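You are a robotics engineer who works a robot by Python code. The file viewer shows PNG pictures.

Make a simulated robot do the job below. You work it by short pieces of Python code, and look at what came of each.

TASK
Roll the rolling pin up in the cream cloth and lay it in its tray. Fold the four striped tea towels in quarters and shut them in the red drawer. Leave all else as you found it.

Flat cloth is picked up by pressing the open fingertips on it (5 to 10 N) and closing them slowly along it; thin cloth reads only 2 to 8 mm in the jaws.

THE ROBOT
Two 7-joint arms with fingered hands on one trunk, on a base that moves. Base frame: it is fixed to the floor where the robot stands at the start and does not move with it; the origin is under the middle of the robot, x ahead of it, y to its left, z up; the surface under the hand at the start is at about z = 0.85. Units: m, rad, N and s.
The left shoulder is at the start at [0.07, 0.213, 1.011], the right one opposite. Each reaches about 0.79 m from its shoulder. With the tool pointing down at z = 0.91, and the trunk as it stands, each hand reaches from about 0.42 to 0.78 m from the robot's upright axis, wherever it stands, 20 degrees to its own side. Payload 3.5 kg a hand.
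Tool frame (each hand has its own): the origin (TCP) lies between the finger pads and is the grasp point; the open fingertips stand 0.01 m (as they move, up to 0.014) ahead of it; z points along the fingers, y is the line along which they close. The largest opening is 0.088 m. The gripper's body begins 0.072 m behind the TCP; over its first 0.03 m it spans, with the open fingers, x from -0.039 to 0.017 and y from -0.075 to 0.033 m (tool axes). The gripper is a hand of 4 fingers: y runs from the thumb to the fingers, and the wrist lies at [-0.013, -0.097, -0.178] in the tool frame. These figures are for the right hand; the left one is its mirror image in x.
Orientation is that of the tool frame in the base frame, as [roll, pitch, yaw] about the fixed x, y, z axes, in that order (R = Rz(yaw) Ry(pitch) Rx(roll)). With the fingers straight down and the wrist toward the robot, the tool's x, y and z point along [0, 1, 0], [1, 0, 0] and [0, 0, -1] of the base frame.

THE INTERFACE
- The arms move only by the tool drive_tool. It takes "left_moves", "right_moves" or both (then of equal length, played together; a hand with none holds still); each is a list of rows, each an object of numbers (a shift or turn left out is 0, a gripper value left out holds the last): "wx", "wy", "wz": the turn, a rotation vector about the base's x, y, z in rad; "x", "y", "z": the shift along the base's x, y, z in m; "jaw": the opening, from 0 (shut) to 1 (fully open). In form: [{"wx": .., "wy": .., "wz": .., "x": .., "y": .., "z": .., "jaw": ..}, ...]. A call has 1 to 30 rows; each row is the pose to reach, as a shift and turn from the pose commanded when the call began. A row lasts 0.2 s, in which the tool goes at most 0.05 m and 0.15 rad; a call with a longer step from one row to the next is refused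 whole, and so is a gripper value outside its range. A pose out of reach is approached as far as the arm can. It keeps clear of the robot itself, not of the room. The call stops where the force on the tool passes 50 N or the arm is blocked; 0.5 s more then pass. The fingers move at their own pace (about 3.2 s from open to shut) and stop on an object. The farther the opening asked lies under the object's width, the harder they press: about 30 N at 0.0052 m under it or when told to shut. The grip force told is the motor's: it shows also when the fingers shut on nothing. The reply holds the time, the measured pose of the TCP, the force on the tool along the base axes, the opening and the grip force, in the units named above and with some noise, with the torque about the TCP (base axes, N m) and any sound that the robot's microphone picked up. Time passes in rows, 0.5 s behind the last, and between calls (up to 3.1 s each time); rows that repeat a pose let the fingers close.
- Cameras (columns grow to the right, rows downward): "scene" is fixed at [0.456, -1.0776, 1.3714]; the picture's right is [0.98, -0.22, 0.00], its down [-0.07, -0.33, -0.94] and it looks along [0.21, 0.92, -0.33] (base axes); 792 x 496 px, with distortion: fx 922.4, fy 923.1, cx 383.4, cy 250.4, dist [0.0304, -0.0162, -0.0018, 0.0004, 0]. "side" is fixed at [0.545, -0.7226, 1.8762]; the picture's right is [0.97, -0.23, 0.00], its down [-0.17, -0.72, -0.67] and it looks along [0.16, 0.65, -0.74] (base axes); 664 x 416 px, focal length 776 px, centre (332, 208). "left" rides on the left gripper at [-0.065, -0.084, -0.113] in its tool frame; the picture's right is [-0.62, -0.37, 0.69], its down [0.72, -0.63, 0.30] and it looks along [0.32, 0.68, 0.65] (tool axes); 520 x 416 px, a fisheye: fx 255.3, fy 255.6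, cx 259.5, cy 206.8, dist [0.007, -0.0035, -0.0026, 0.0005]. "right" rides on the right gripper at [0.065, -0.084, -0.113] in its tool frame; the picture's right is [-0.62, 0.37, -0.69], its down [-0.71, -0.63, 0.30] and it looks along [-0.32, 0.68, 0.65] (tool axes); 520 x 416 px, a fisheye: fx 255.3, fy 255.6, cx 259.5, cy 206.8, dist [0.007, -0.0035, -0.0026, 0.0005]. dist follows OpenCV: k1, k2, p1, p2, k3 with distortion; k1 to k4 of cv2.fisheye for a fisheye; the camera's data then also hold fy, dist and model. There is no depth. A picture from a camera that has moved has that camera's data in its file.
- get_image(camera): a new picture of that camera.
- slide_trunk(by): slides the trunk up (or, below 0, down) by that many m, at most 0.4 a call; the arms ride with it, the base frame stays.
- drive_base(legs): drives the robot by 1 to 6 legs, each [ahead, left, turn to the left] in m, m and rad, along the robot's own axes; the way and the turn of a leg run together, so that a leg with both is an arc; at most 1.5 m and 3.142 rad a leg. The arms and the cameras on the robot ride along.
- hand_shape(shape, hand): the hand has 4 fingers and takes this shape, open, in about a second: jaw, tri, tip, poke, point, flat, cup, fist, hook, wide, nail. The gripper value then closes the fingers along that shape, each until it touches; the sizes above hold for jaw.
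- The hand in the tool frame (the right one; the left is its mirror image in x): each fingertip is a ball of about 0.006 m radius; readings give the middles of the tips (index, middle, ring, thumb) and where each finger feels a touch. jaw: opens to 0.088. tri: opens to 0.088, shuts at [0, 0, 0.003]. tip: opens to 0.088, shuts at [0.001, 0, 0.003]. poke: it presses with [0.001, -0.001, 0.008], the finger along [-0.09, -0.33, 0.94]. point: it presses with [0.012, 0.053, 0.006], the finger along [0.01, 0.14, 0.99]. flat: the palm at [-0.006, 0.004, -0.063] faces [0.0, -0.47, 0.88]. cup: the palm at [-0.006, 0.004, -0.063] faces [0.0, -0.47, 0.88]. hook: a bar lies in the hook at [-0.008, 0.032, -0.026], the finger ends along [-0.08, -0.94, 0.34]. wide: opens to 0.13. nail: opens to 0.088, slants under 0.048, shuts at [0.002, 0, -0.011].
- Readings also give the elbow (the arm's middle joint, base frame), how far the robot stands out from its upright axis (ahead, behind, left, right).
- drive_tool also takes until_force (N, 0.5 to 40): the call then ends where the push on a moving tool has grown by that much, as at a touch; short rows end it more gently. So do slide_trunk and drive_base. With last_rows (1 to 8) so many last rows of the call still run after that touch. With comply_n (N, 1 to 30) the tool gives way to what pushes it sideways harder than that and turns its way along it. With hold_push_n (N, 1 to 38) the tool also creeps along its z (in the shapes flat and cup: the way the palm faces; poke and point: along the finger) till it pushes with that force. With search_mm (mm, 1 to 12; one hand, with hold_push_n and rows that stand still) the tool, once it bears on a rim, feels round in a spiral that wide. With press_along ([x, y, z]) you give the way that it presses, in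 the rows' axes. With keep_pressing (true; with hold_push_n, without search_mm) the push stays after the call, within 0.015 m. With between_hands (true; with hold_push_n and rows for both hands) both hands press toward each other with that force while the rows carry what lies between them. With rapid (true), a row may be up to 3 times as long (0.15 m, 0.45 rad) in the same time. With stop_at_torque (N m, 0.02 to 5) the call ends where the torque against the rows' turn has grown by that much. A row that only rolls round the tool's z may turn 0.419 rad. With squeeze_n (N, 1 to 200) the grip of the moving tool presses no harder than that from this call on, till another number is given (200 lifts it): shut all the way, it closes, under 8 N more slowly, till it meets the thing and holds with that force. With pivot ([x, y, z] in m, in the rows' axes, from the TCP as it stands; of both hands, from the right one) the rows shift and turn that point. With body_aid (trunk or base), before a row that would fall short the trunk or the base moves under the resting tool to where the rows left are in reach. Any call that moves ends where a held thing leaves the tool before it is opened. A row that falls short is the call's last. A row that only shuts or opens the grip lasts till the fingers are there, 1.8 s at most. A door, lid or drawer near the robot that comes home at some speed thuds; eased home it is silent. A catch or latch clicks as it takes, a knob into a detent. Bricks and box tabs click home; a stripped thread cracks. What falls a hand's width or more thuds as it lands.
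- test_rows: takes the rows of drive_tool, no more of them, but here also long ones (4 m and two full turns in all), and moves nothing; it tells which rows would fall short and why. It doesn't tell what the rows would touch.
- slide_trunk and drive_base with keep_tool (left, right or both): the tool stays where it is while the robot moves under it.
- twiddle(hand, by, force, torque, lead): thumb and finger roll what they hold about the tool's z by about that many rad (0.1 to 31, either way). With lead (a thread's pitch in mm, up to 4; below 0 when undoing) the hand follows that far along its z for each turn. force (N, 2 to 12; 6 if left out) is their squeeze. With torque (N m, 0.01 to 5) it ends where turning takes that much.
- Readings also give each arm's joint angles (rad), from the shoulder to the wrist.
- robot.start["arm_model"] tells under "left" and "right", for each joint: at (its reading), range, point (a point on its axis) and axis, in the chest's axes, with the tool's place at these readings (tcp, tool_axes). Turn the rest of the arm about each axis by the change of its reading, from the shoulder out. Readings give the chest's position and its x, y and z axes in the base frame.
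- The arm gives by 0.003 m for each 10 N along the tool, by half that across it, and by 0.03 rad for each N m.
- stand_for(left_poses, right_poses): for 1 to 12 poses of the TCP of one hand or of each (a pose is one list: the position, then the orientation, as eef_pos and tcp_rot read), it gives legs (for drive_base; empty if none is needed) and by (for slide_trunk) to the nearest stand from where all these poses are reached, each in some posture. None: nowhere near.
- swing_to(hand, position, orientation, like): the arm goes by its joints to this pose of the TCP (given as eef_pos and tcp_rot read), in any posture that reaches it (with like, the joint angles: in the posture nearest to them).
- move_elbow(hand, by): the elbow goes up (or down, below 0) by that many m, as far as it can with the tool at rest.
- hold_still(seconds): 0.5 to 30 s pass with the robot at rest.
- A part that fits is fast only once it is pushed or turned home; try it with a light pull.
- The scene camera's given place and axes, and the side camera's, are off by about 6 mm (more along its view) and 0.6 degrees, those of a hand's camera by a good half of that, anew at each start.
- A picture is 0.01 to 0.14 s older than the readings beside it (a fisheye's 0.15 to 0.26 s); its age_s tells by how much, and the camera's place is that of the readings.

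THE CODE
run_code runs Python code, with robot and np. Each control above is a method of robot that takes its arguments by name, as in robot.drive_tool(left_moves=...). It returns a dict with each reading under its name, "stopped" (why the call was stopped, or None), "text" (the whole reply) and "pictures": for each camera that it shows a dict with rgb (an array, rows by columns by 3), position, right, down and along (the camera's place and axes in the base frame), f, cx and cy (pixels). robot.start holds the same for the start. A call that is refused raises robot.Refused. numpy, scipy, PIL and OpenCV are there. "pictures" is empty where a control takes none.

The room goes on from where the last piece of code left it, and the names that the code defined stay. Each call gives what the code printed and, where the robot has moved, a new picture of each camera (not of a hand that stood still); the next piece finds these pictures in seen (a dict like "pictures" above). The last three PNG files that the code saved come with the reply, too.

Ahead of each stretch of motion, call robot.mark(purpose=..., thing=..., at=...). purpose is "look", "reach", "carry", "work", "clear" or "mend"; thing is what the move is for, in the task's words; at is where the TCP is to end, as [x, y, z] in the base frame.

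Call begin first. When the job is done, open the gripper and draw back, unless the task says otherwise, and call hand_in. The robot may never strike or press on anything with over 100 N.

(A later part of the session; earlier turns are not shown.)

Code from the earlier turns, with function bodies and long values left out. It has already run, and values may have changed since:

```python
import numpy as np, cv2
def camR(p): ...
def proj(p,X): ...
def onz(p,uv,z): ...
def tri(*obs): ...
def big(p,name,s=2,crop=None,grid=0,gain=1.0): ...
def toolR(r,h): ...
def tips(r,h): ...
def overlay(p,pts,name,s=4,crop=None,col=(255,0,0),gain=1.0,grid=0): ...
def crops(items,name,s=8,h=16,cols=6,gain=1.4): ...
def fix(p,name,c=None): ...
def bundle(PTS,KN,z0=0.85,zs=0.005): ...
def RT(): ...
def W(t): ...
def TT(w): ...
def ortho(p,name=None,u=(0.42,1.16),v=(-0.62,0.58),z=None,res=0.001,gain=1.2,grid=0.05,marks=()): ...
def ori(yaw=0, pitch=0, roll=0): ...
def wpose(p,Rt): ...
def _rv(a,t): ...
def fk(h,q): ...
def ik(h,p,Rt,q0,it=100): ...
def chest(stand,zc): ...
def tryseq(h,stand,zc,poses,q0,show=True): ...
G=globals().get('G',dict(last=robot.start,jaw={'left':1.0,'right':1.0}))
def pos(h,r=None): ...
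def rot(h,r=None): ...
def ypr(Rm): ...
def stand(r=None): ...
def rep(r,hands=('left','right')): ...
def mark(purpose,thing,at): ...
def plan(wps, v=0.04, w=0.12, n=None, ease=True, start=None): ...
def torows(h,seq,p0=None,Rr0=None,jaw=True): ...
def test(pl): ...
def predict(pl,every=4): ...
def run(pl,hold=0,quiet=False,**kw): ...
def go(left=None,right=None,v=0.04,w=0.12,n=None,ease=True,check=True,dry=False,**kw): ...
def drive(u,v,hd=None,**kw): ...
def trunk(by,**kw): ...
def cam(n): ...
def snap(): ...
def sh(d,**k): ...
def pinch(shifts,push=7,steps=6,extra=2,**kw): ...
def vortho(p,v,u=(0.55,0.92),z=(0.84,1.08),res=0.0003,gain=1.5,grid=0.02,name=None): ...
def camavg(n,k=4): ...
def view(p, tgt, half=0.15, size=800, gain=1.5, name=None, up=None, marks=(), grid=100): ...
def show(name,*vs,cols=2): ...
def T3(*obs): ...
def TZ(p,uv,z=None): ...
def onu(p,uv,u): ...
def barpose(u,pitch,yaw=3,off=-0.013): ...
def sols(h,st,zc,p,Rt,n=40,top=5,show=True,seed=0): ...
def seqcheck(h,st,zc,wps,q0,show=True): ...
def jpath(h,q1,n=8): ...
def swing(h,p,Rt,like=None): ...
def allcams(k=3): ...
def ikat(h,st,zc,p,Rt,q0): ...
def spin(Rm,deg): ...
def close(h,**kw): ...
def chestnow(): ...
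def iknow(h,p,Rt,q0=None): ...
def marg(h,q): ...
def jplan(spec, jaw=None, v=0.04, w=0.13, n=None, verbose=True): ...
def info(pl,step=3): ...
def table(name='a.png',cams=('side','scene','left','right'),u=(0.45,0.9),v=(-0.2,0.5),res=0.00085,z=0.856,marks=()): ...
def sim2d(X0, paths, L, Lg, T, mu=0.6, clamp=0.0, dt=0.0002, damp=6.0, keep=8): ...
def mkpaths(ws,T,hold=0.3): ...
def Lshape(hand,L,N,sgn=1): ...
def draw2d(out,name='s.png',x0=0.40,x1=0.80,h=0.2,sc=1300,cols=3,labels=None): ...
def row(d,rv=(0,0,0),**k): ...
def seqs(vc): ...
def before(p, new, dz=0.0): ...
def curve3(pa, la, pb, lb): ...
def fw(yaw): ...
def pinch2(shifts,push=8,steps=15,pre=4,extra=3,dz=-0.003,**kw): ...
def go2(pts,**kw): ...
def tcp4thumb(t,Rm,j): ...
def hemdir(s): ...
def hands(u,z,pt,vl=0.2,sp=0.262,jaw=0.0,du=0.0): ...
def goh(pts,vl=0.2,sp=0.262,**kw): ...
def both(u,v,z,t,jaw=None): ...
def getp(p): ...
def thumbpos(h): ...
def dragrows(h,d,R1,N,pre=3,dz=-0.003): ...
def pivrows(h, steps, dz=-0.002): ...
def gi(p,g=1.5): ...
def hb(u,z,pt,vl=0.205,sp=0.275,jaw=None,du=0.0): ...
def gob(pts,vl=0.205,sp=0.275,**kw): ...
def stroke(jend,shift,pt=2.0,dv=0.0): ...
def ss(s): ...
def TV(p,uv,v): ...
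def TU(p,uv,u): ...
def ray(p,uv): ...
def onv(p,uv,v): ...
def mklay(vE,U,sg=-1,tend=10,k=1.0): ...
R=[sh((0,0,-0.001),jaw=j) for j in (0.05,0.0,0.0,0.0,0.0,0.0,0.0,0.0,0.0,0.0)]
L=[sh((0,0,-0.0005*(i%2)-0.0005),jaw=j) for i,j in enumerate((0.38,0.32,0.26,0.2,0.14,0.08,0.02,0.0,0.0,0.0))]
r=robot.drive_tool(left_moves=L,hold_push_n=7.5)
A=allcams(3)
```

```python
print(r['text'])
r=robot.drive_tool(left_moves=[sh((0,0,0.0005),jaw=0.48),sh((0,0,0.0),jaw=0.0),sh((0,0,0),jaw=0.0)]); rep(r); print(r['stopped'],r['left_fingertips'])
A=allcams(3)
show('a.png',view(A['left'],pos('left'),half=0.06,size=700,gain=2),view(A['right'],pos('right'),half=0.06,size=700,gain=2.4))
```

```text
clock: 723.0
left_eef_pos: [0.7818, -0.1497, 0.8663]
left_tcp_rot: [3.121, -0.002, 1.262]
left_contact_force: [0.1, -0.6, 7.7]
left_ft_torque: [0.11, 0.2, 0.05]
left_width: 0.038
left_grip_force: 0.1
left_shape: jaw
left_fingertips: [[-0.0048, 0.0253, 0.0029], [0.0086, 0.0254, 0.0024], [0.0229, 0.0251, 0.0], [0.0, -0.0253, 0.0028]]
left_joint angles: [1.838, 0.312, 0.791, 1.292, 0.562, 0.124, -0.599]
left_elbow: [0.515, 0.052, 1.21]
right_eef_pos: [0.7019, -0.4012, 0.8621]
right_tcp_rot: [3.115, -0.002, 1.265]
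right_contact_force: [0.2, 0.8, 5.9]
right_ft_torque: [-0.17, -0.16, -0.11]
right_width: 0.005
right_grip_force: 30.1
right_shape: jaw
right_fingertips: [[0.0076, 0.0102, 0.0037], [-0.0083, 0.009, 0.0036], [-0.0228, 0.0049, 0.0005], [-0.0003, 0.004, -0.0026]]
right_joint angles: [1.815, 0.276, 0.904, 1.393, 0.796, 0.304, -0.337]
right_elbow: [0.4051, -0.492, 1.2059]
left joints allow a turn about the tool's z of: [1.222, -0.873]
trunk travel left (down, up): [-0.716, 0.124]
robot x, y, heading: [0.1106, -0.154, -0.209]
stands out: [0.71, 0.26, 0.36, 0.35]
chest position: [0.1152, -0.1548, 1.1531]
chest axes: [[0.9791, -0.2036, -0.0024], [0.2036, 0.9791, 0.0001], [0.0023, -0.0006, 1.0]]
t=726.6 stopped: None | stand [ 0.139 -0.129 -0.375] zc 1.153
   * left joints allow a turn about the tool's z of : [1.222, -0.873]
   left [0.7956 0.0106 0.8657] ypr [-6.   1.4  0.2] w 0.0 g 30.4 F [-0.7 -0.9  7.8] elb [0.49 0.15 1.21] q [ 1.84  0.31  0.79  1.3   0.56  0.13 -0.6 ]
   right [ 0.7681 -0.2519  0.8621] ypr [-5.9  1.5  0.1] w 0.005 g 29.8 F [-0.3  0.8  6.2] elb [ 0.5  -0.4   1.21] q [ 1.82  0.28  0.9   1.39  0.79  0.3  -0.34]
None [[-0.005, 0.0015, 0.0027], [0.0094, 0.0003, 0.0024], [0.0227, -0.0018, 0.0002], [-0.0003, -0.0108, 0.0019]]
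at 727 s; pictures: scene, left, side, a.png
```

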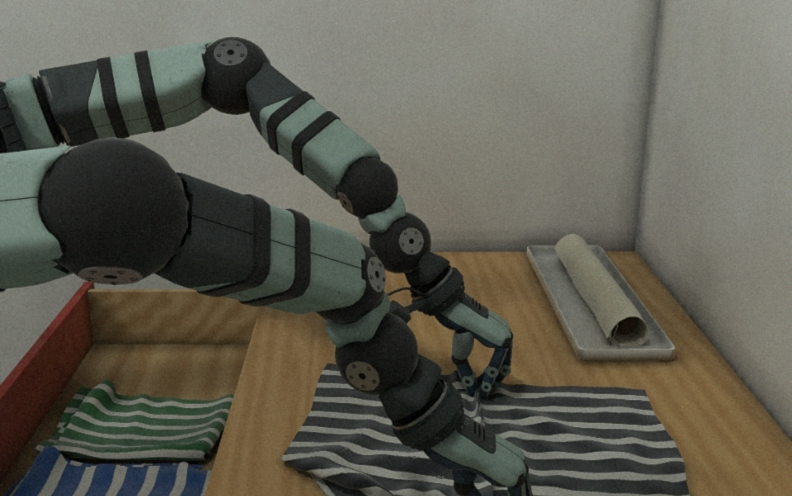

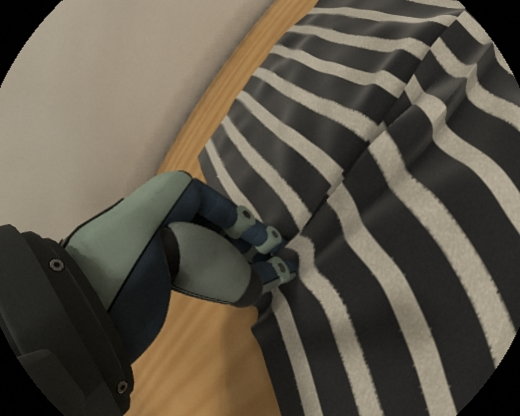

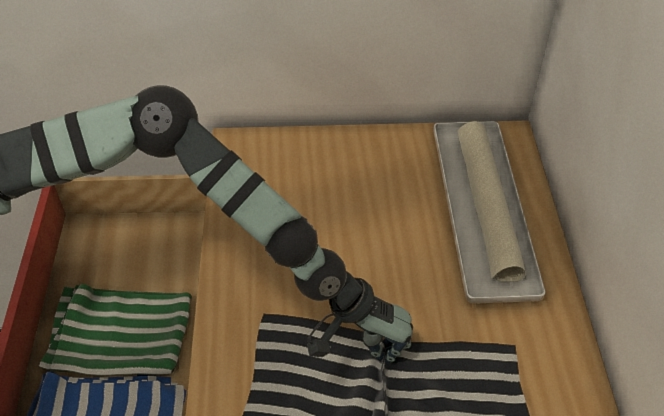

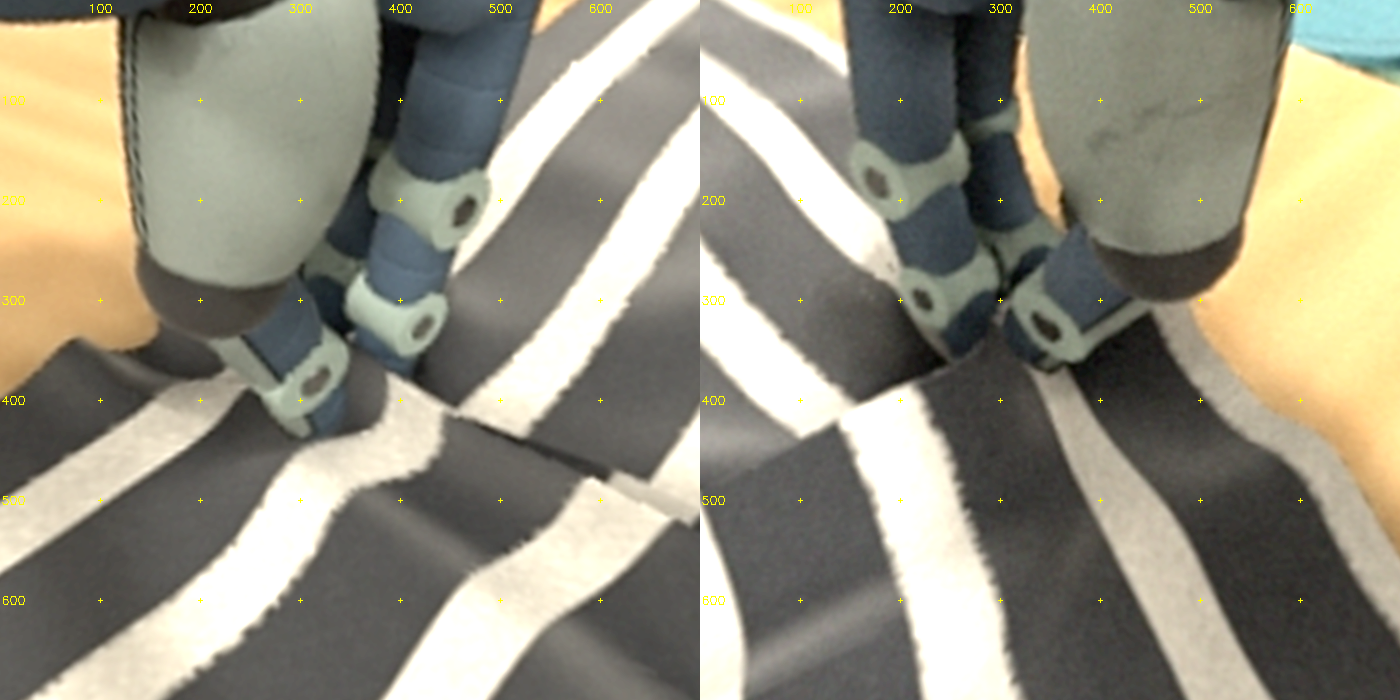

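```python
G['jaw']={'left':0.0,'right':0.0}
mark('carry','black striped tea towel',(0.793,0.011,0.93))
r=go(left=[((0.793,0.011,0.93),ori(-5,3,0),None)],right=[((0.77,-0.251,0.927),ori(-5,3,0),None)],v=0.012)
A=allcams(3)
show('a.png',view(A['left'],pos('left'),half=0.08,size=700,gain=2),view(A['right'],pos('right'),half=0.08,size=700,gain=2.4))
```

```text
t=728.5 stopped: None | stand [ 0.139 -0.129 -0.375] zc 1.153
   * left joints allow a turn about the tool's z of : [1.396, -1.047]
   * right joints allow a turn about the tool's z of : [1.047, -1.92]
   left [0.7928 0.0115 0.926 ] ypr [-5.1  2.6 -0.2] w 0.0 g 29.9 F [ 0.2 -0.5  0.3] elb [0.48 0.17 1.25] q [ 1.98  0.35  0.81  1.4   0.64  0.11 -0.55]
   right [ 0.7701 -0.2512  0.9232] ypr [-4.8  2.8  0.1] w 0.005 g 29.9 F [-0.9  1.3 -0.5] elb [ 0.48 -0.41  1.24] q [ 1.96  0.31  0.93  1.47  0.86  0.25 -0.32]
at 729 s; pictures: scene, right, left, side, a.png
```

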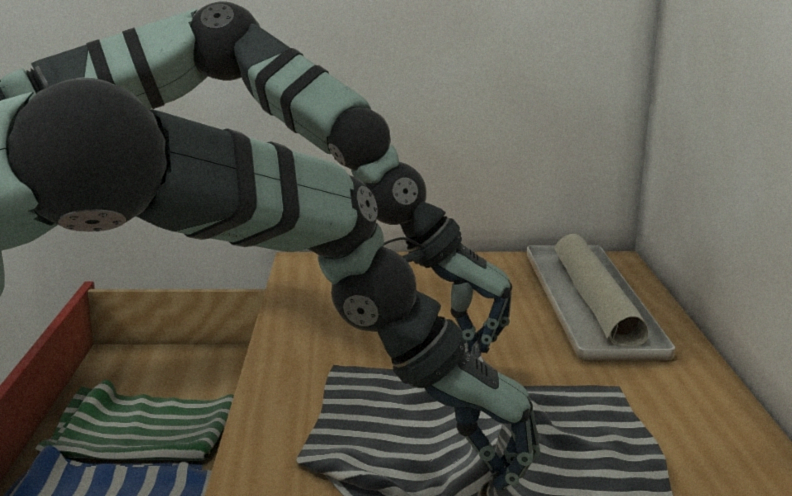

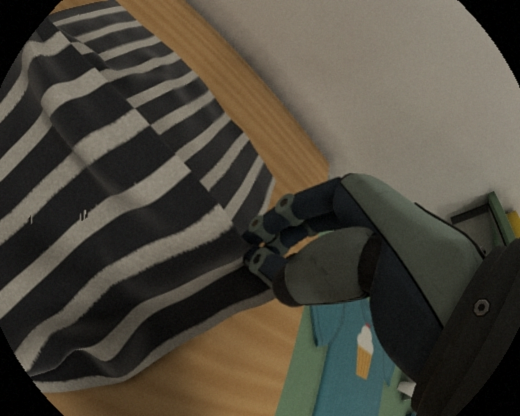

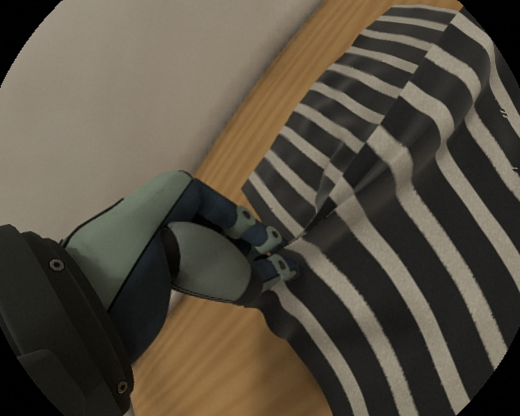

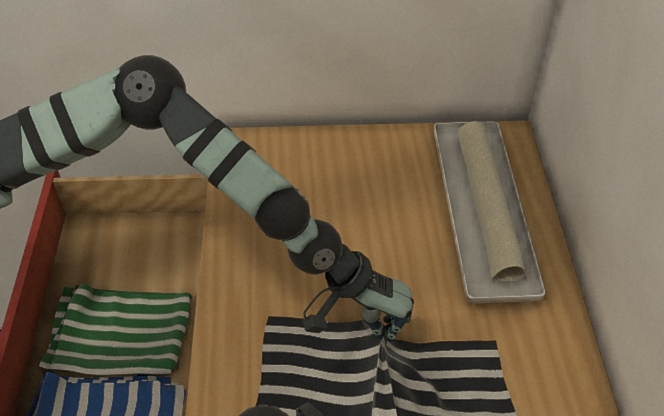

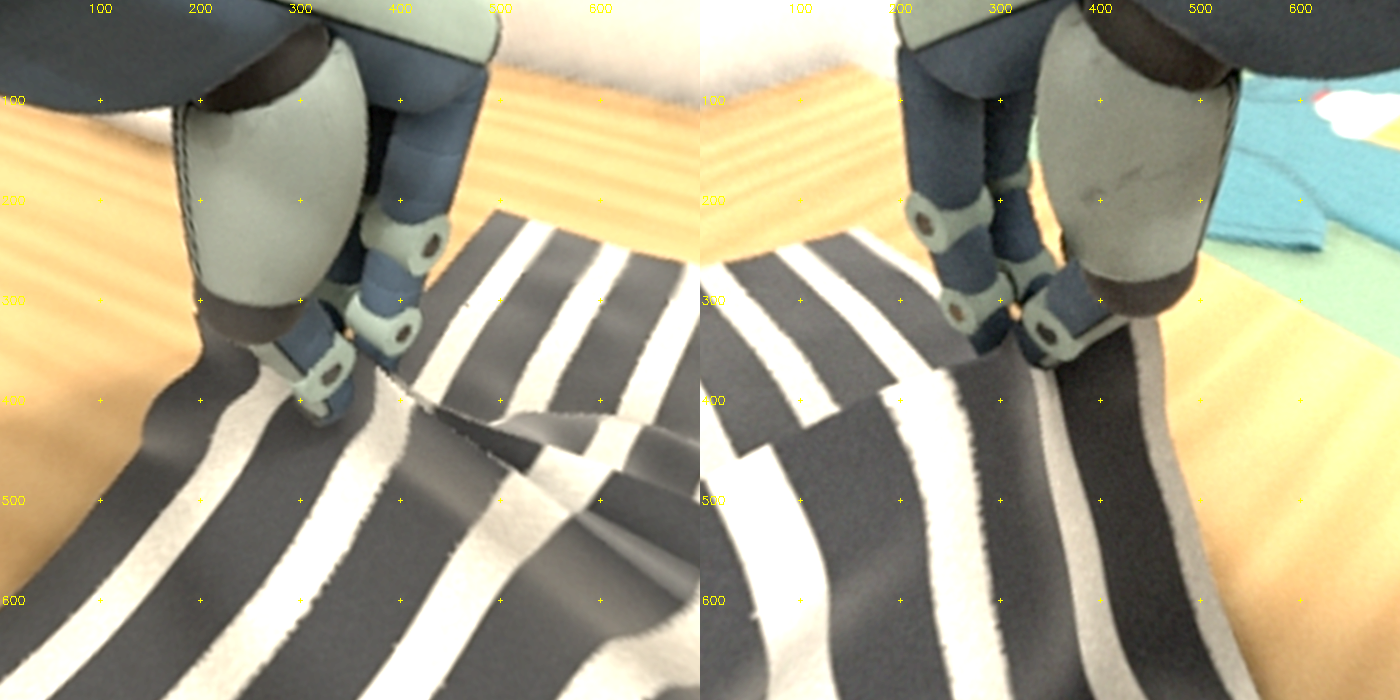

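```python
qL=G['last']['left_joint angles']; qR=G['last']['right_joint angles']; s=tuple(float(x) for x in np.round(stand(),3))
for vm in (-0.12,-0.06,0.0):
    for uf in (0.745,0.765):
        print('vm',vm,'uf',uf)
        seqcheck('left',s,1.153,[((0.60,vm+0.13,0.93),ori(0,0,0)),((0.59,vm+0.07,0.93),ori(-45,0,0)),((uf-0.165,vm,0.866),ori(-90,0,0))],qL)
        seqcheck('right',s,1.153,[((0.60,vm-0.13,0.93),ori(0,0,0)),((0.69,vm-0.07,0.93),ori(45,0,0)),((uf,vm,0.864),ori(90,0,-7))],qR)
```

```text
vm -0.12 uf 0.745
   left (0.139, -0.129, -0.375) 1.153 err 0.0002 margin 0.27 (j4) elbow max v 0.24 end q [ 1.89  0.41  0.85  1.78  0.29 -0.28 -1.66] [0.48 0.18 1.22]
   right (0.139, -0.129, -0.375) 1.153 err 0.0002 margin 0.32 (j4) elbow max v -0.34 end q [ 1.68  0.06  0.83  0.87  0.24 -0.72 -1.79] [ 0.5  -0.34  1.17]
vm -0.12 uf 0.765
   left (0.139, -0.129, -0.375) 1.153 err 0.0002 margin 0.27 (j4) elbow max v 0.24 end q [ 1.88  0.38  0.85  1.69  0.28 -0.35 -1.67] [0.48 0.17 1.22]
   right (0.139, -0.129, -0.375) 1.153 err 0.0002 margin 0.32 (j4) elbow max v -0.32 end q [ 1.62 -0.02  0.79  0.64  0.22 -0.85 -1.78] [ 0.5  -0.32  1.15]
vm -0.06 uf 0.745
   left (0.139, -0.129, -0.375) 1.153 err 0.0002 margin 0.25 (j4) elbow max v 0.29 end q [ 1.94  0.56  0.77  1.83  0.28 -0.34 -1.77] [0.46 0.22 1.23]
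   right (0.139, -0.129, -0.375) 1.153 err 0.0001 margin 0.28 (j2) elbow max v -0.29 end q [ 1.63 -0.12  0.81  0.68  0.23 -0.76 -1.7 ] [ 0.5  -0.29  1.15]
vm -0.06 uf 0.765
   left (0.139, -0.129, -0.375) 1.153 err 0.0002 margin 0.25 (j4) elbow max v 0.29 end q [ 1.92  0.52  0.77  1.74  0.27 -0.4  -1.77] [0.46 0.21 1.23]
   right (0.139, -0.129, -0.375) 1.153 err 0.0002 margin 0.13 (j2) elbow max v -0.25 end q [ 1.47 -0.27  0.67  0.22  0.12 -1.01 -1.61] [ 0.48 -0.25  1.1 ]
vm 0.0 uf 0.745
   left (0.139, -0.129, -0.375) 1.153 err 0.0002 margin 0.28 (j4) elbow max v 0.33 end q [ 2.    0.69  0.67  1.85  0.28 -0.43 -1.89] [0.44 0.26 1.23]
   right (0.139, -0.129, -0.375) 1.153 err 0.0030 margin 0.04 (j2) elbow max v -0.22 end q [ 1.48 -0.36  0.56  0.26 -0.02 -0.93 -1.38] [ 0.47 -0.22  1.11]
vm 0.0 uf 0.765
   left (0.139, -0.129, -0.375) 1.153 err 0.0002 margin 0.28 (j4) elbow max v 0.33 end q [ 1.98  0.65  0.68  1.76  0.27 -0.48 -1.88] [0.44 0.25 1.23]
   right (0.139, -0.129, -0.375) 1.153 err 0.0657 margin 0.04 (j2) elbow max v -0.23 end q [ 1.42 -0.35  0.56  0.2  -0.   -1.   -1.41] [ 0.47 -0.23  1.08]
at 729 s; pictures: none, as the robot has not moved
```

```python
mark('carry','black striped tea towel',(0.82,0.025,1.125))
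r=go(left=[((0.80,0.018,1.03),ori(-2,6,0),None),((0.82,0.026,1.125),ori(0,10,0),None)],right=[((0.79,-0.246,1.027),ori(-2,6,0),None),((0.82,-0.239,1.122),ori(0,10,0),None)],v=0.022,hold=3)
A=allcams(3)
V=[view(A['scene'],(0.82,-0.12,1.0),half=0.18,size=700,gain=2.0),view(A['side'],(0.82,-0.05,1.0),half=0.18,size=700,gain=1.8),view(A['left'],(0.82,-0.07,0.98),half=0.17,size=700,gain=2.0),view(A['right'],(0.82,-0.16,0.98),half=0.17,size=700,gain=2.0)]
show('a.png',*V)
```

```text
t=732.3 stopped: None | stand [ 0.139 -0.129 -0.375] zc 1.153
   * left_mean force : [-0.42, -0.66, 0.12]
   * right_mean force : [-0.5, 1.59, -0.36]
   * left joints allow a turn about the tool's z of : [1.396, -0.698]
   * right joints allow a turn about the tool's z of : [0.698, -1.396]
   left [0.8204 0.0256 1.1249] ypr [-0.2 10.  -0. ] w 0.0 g 29.5 F [-0.2 -0.9  0.1] elb [0.44 0.15 1.33] q [ 2.3   0.3   0.87  1.23  0.84 -0.13 -0.56]
   right [ 0.8202 -0.24    1.1213] ypr [-0.   9.9 -0.4] w 0.0046 g 29.9 F [-0.7  1.5 -0.7] elb [ 0.45 -0.38  1.32] q [ 2.23  0.21  0.99  1.16  0.94 -0.08 -0.55]
at 733 s; pictures: scene, right, left, side, a.png
```

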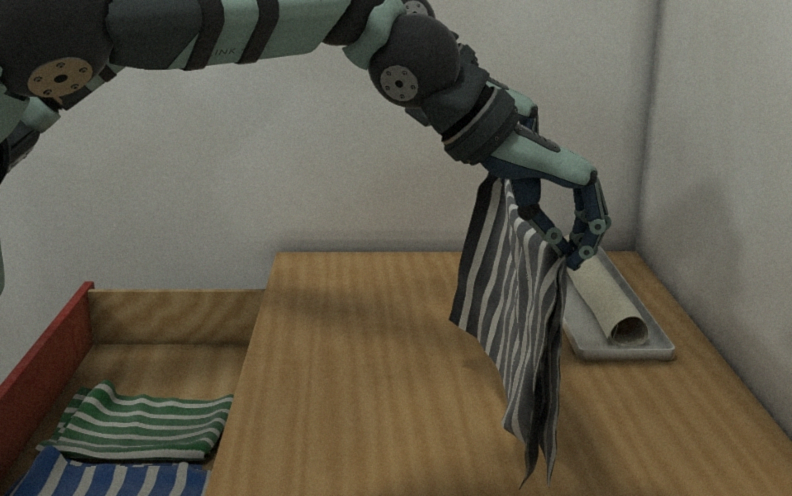

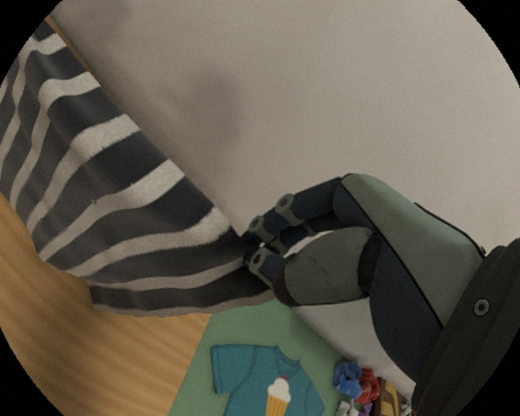

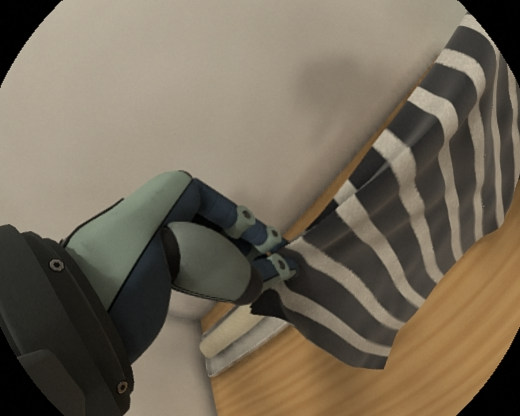

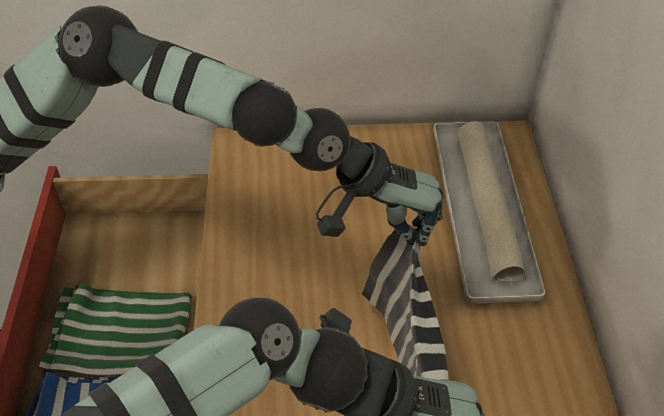

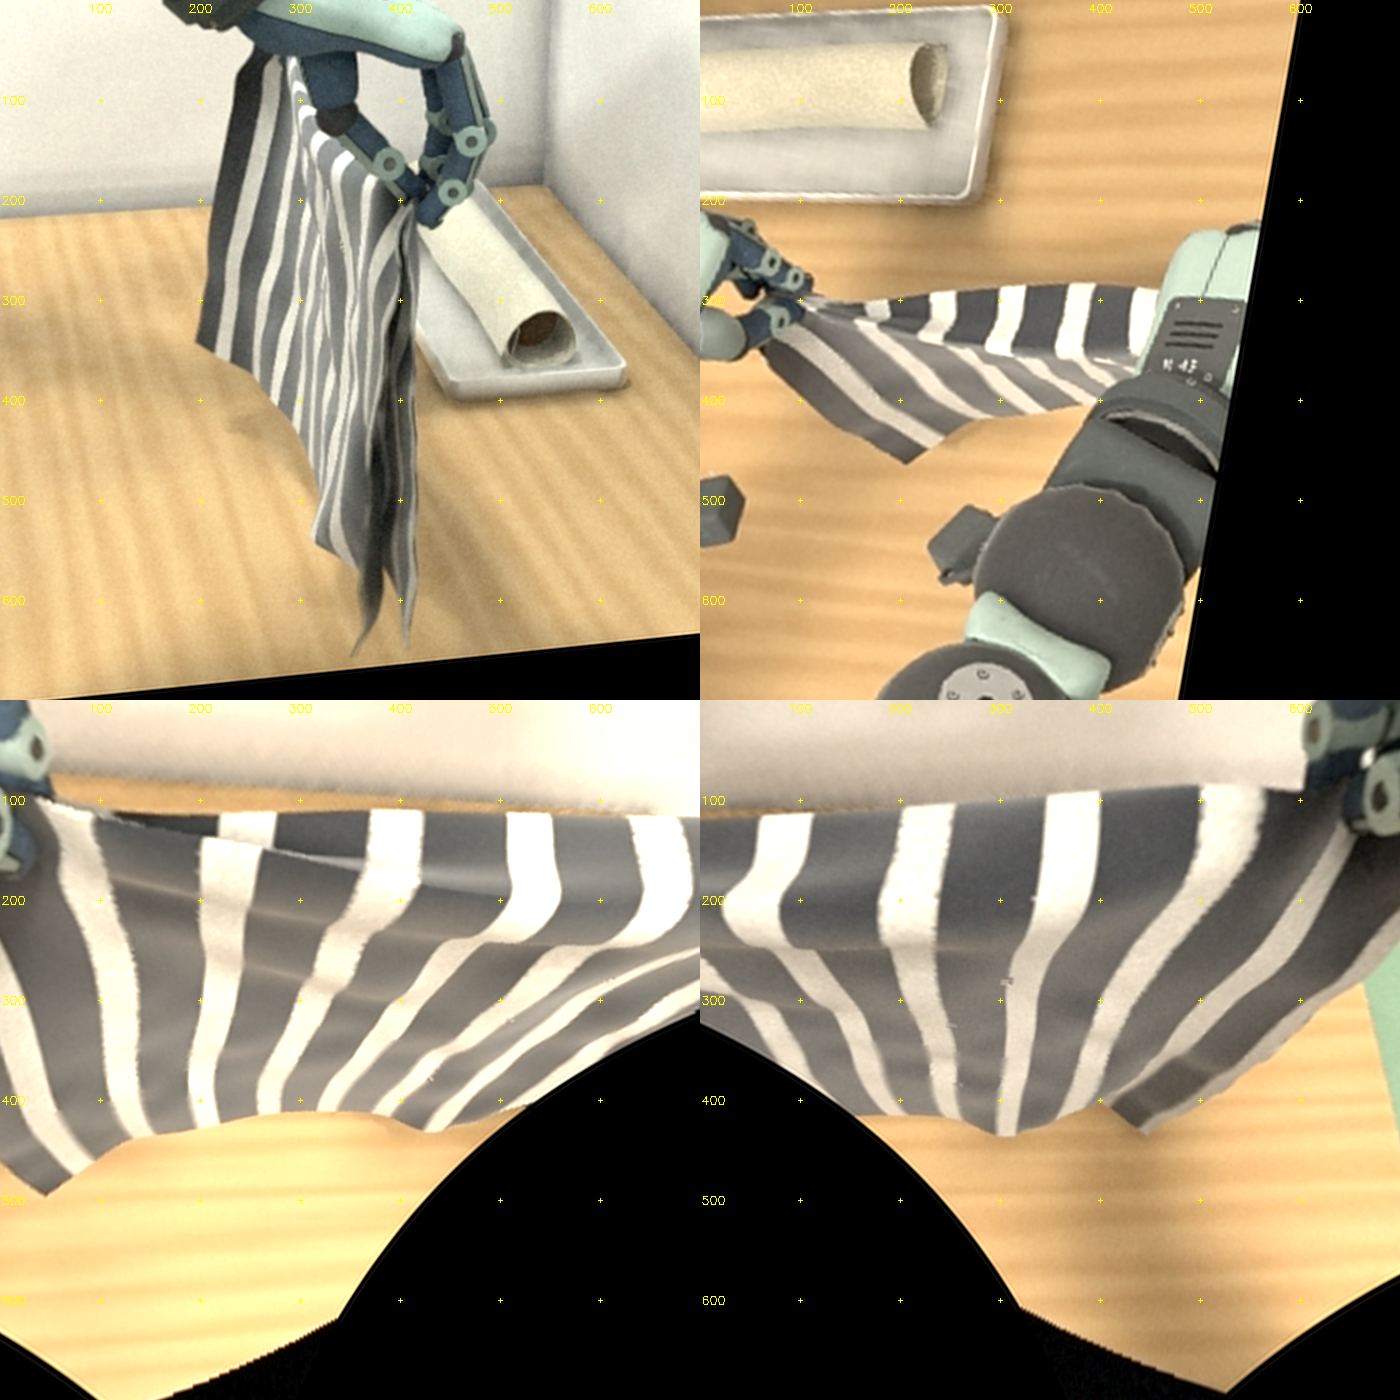

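```python
print('near L',T3((V[0],(196,343)),(V[1],(206,463)),(V[2],(46,495))))
print('near R',T3((V[0],(353,655)),(V[3],(446,434))))
print('w7',T3((V[0],(313,538)),(V[2],(432,432)),(V[3],(307,436))))
print('far R',onv(V[0],(407,650),-0.275))
```

```text
near L (array([0.7606, 0.0815, 0.9231]), [0.0007, 0.0012, 0.0013])
near R (array([ 0.8026, -0.2181,  0.8797]), [0.0009, 0.0009])
w7 (array([ 0.7978, -0.1306,  0.8974]), [0.0006, 0.0011, 0.0017])
far R [ 0.8177 -0.275   0.9173]
at 733 s; pictures: none, as the robot has not moved
```

```python
P1=[(0.855,1.122,20,0.004),(0.882,1.105,27,0.006),(0.878,1.078,30,0.008),(0.855,1.06,30,0.009),(0.81,1.047,28,0.009),(0.76,1.033,25,0.009)]
P2=[(0.71,1.004,21,0.009),(0.66,0.964,16,0.009),(0.615,0.92,12,0.009),(0.582,0.88,8,0.009)]
gob(P1+P2,vl=0.008,sp=0.266,v=0.024,dry=True)
mark('work','black striped tea towel',(0.769,0.008,1.033))
r=gob(P1,vl=0.008,sp=0.266,v=0.02,w=0.08)
A=allcams(3)
V=[view(A['scene'],(0.80,-0.12,0.94),half=0.18,size=700,gain=2.0),view(A['side'],(0.80,-0.03,0.92),half=0.15,size=700,gain=1.8),view(A['left'],(0.78,-0.07,0.92),half=0.17,size=700,gain=2.0),view(A['right'],(0.78,-0.18,0.92),half=0.17,size=700,gain=2.0)]
show('a.png',*V)
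```

```text
21 rows ['every row is in reach']
  predict left max err 0.0002 elbow max v 0.198 end [0.47 0.17 1.27] q [2.06 0.37 0.76 2.31 0.99 0.8  0.25]
  predict right max err 0.0002 elbow max v -0.388 end [ 0.48 -0.42  1.26] q [2.01 0.33 0.83 2.36 1.14 0.83 0.39]
t=736.7 stopped: None | stand [ 0.139 -0.129 -0.375] zc 1.153
   * left joints allow a turn about the tool's z of : [4.014, -1.745]
   * right joints allow a turn about the tool's z of : [1.745, -3.665]
   left [0.7682 0.0082 1.035 ] ypr [ 0.1 25.1  0.1] w 0.0 g 29.8 F [-0.1 -0.5  0.2] elb [0.44 0.19 1.31] q [ 2.23  0.46  0.84  1.84  0.74  0.59 -0.3 ]
   right [ 0.7501 -0.2571  1.0313] ypr [-0.2 25.   0.3] w 0.0046 g 30.1 F [-0.5  1.4 -0.3] elb [ 0.44 -0.46  1.3 ] q [ 2.19  0.49  0.95  1.9   0.85  0.65 -0.26]
at 737 s; pictures: scene, right, left, side, a.png
```

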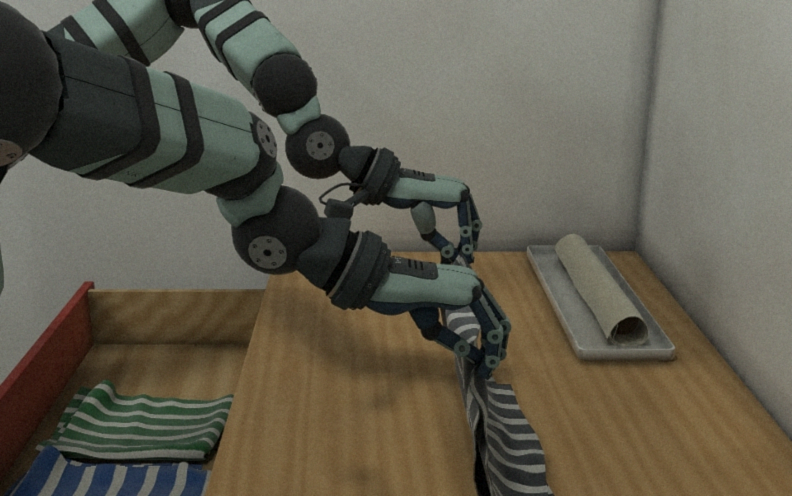

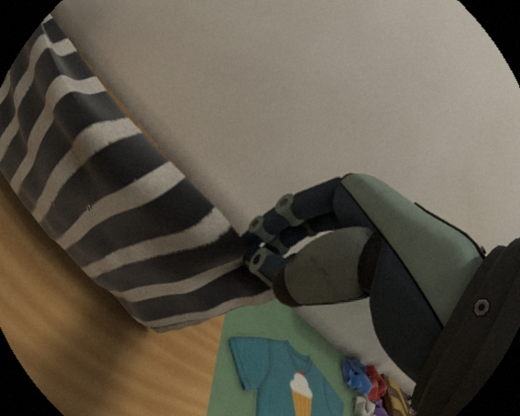

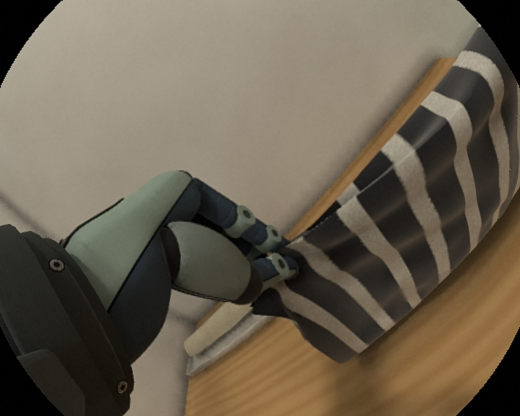

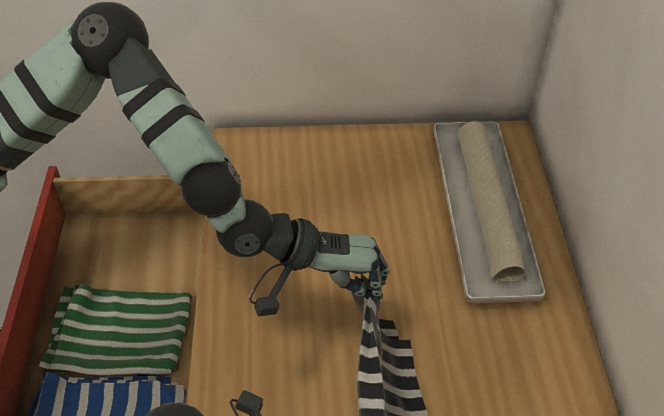

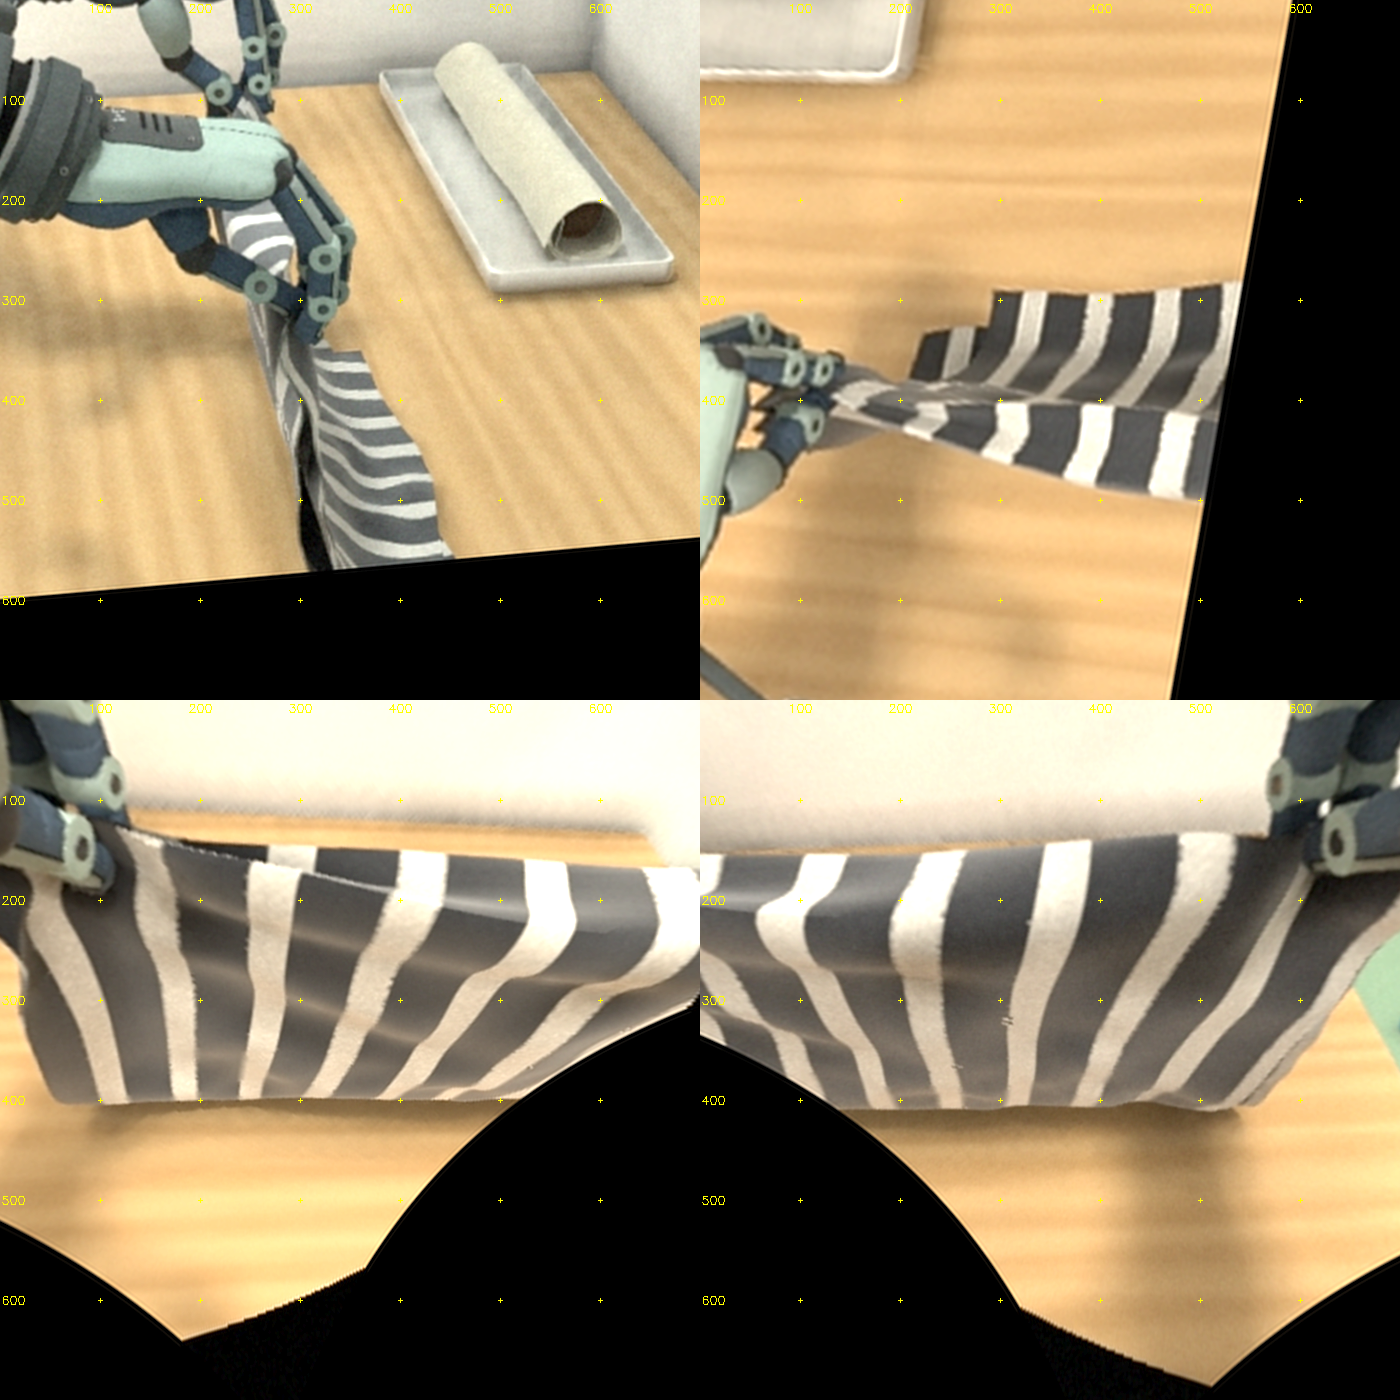

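```python
mark('work','black striped tea towel',(0.59,0.008,0.88))
r=gob([(0.71,1.004,21,0.009),(0.66,0.964,16,0.009),(0.615,0.92,12,0.009),(0.585,0.882,9,0.009)],vl=0.008,sp=0.266,v=0.02,w=0.08)
A=allcams(4)
table('b.png',u=(0.5,0.9),v=(-0.36,0.12),res=0.0007)
```

```text
t=740.1 stopped: None | stand [ 0.139 -0.129 -0.375] zc 1.154
   * left joints allow a turn about the tool's z of : [0.0, -3.665]
   * right joints allow a turn about the tool's z of : [3.491, 0.0]
   left [0.5939 0.0088 0.8836] ypr [0.1 8.9 0.1] w 0.0 g 30.2 F [ 0.1 -1.2  0.6] elb [0.47 0.17 1.27] q [2.06 0.36 0.76 2.31 1.   0.82 0.26]
   right [ 0.5762 -0.2583  0.881 ] ypr [0.1 8.9 0.1] w 0.0046 g 30.7 F [-0.6  1.9 -0.6] elb [ 0.48 -0.42  1.25] q [2.   0.34 0.84 2.36 1.17 0.85 0.4 ]
at 740 s; pictures: scene, right, left, side, b.png
```

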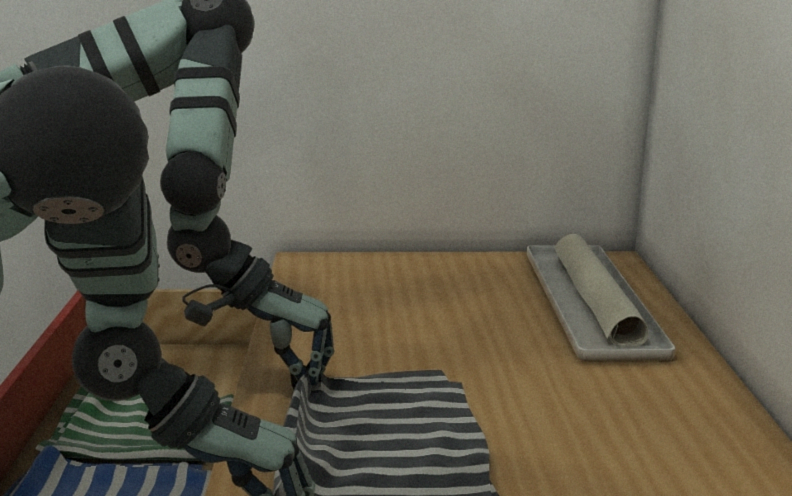

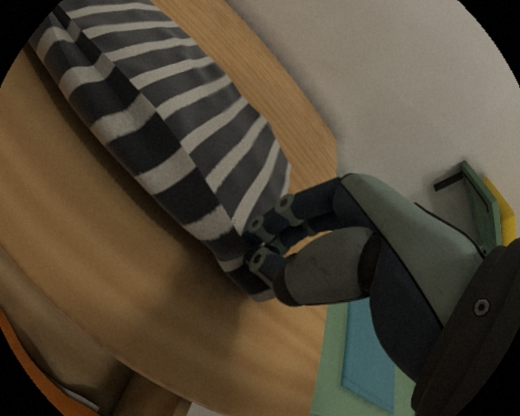

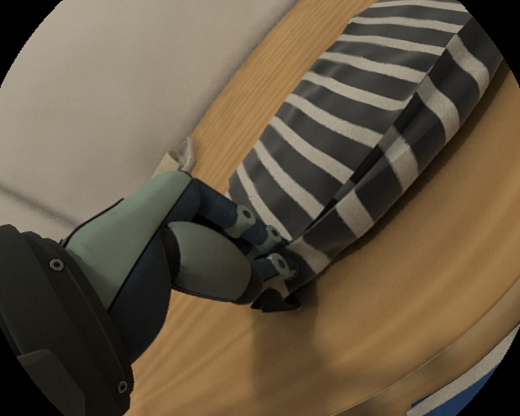

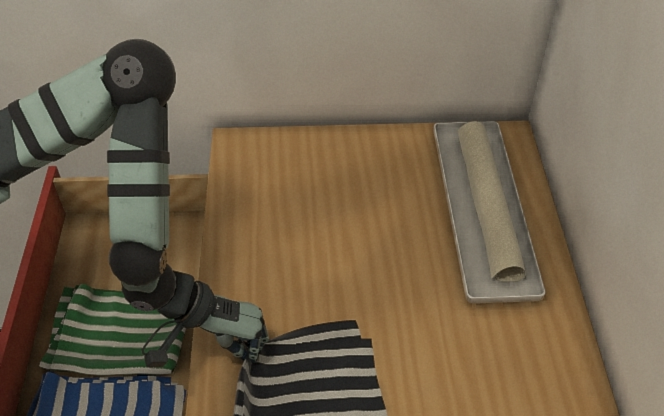

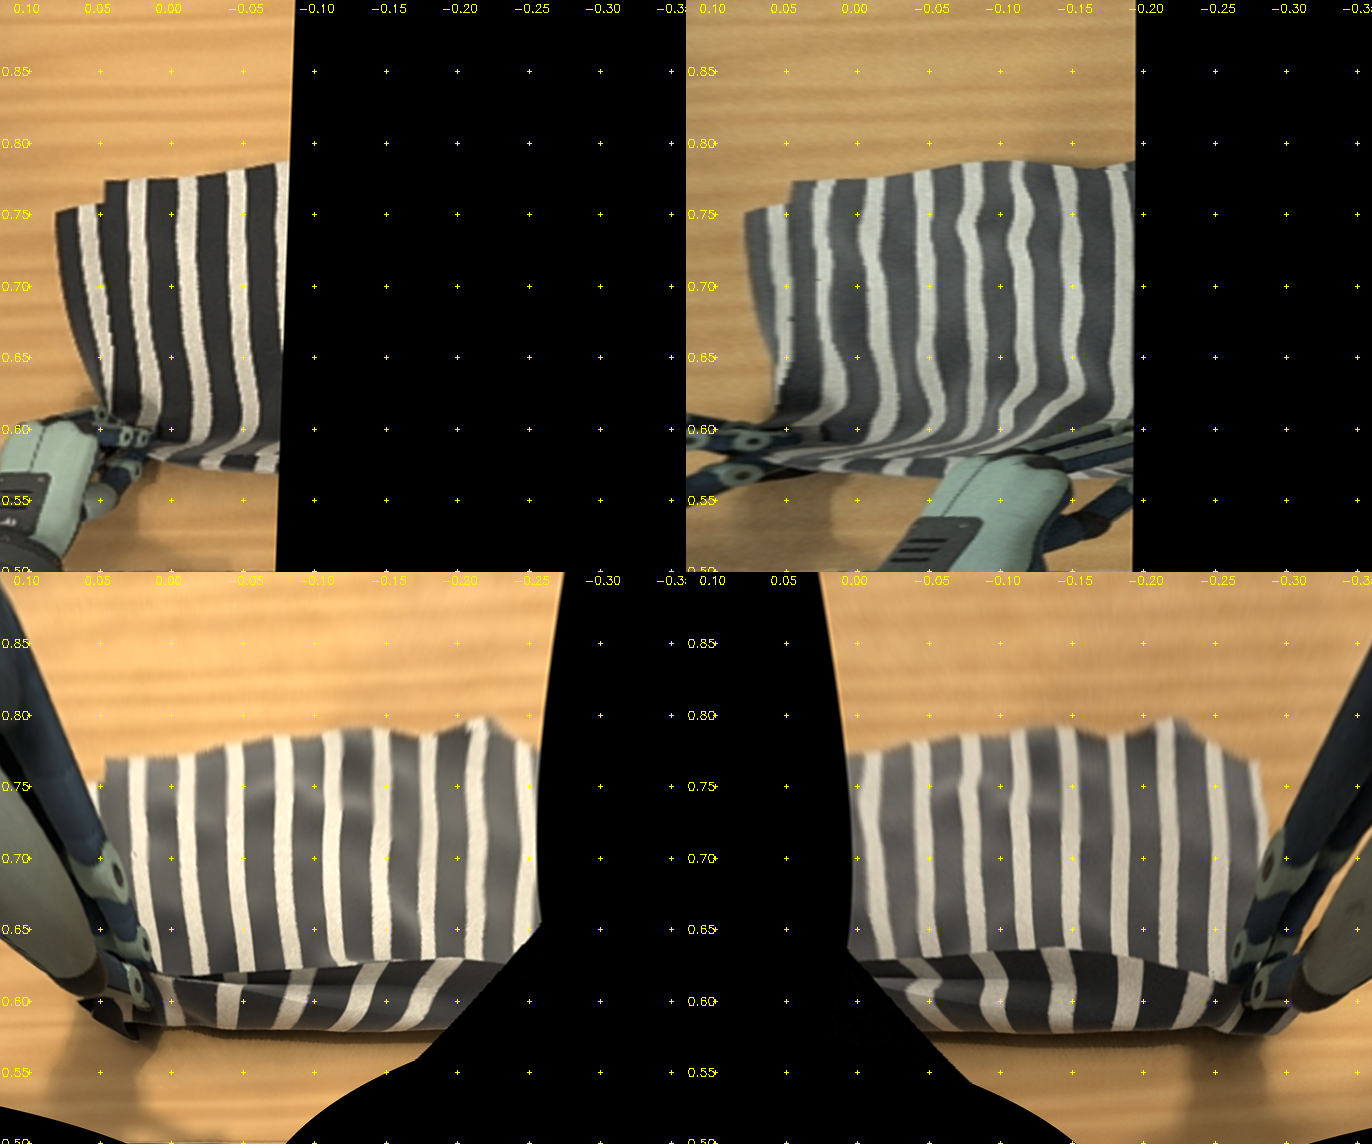

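```python
mark('clear','black striped tea towel',(0.58,0.008,0.94))
def rel(k): return [sh((-0.003*k,0,-0.003),jaw=0.08),sh((-0.007*k,0,-0.005),jaw=0.17),sh((-0.011*k,0,-0.004),jaw=0.27),sh((-0.014*k,0,0.001),jaw=0.37),sh((-0.016*k,0,0.011),jaw=0.45),sh((-0.016*k,0,0.028),jaw=0.5),sh((-0.012*k,0,0.05),jaw=0.52),sh((-0.006*k,0,0.065),jaw=0.52)]
r=robot.drive_tool(left_moves=rel(1.2),right_moves=rel(0.7)); rep(r); G['jaw']={'left':0.52,'right':0.52}
A=allcams(4)
table('b.png',u=(0.48,0.86),v=(-0.36,0.12),res=0.0007)
```

```text
t=742.8 stopped: None | stand [ 0.139 -0.129 -0.375] zc 1.153
   * left joints allow a turn about the tool's z of : [3.316, -3.491]
   * right joints allow a turn about the tool's z of : [3.491, -0.175]
   left [0.5867 0.0081 0.9481] ypr [ 0.1  9.2 -0.1] w 0.0442 g 0.0 F [-0.1 -0.   0.9] elb [0.44 0.18 1.32] q [2.27 0.41 0.85 2.42 1.08 0.62 0.32]
   right [ 0.5717 -0.2581  0.9458] ypr [0.1 8.9 0.1] w 0.0452 g 0.1 F [-0.7  1.2 -0.2] elb [ 0.44 -0.43  1.31] q [2.23 0.38 0.91 2.46 1.18 0.63 0.42]
at 743 s; pictures: scene, right, left, side, b.png
```

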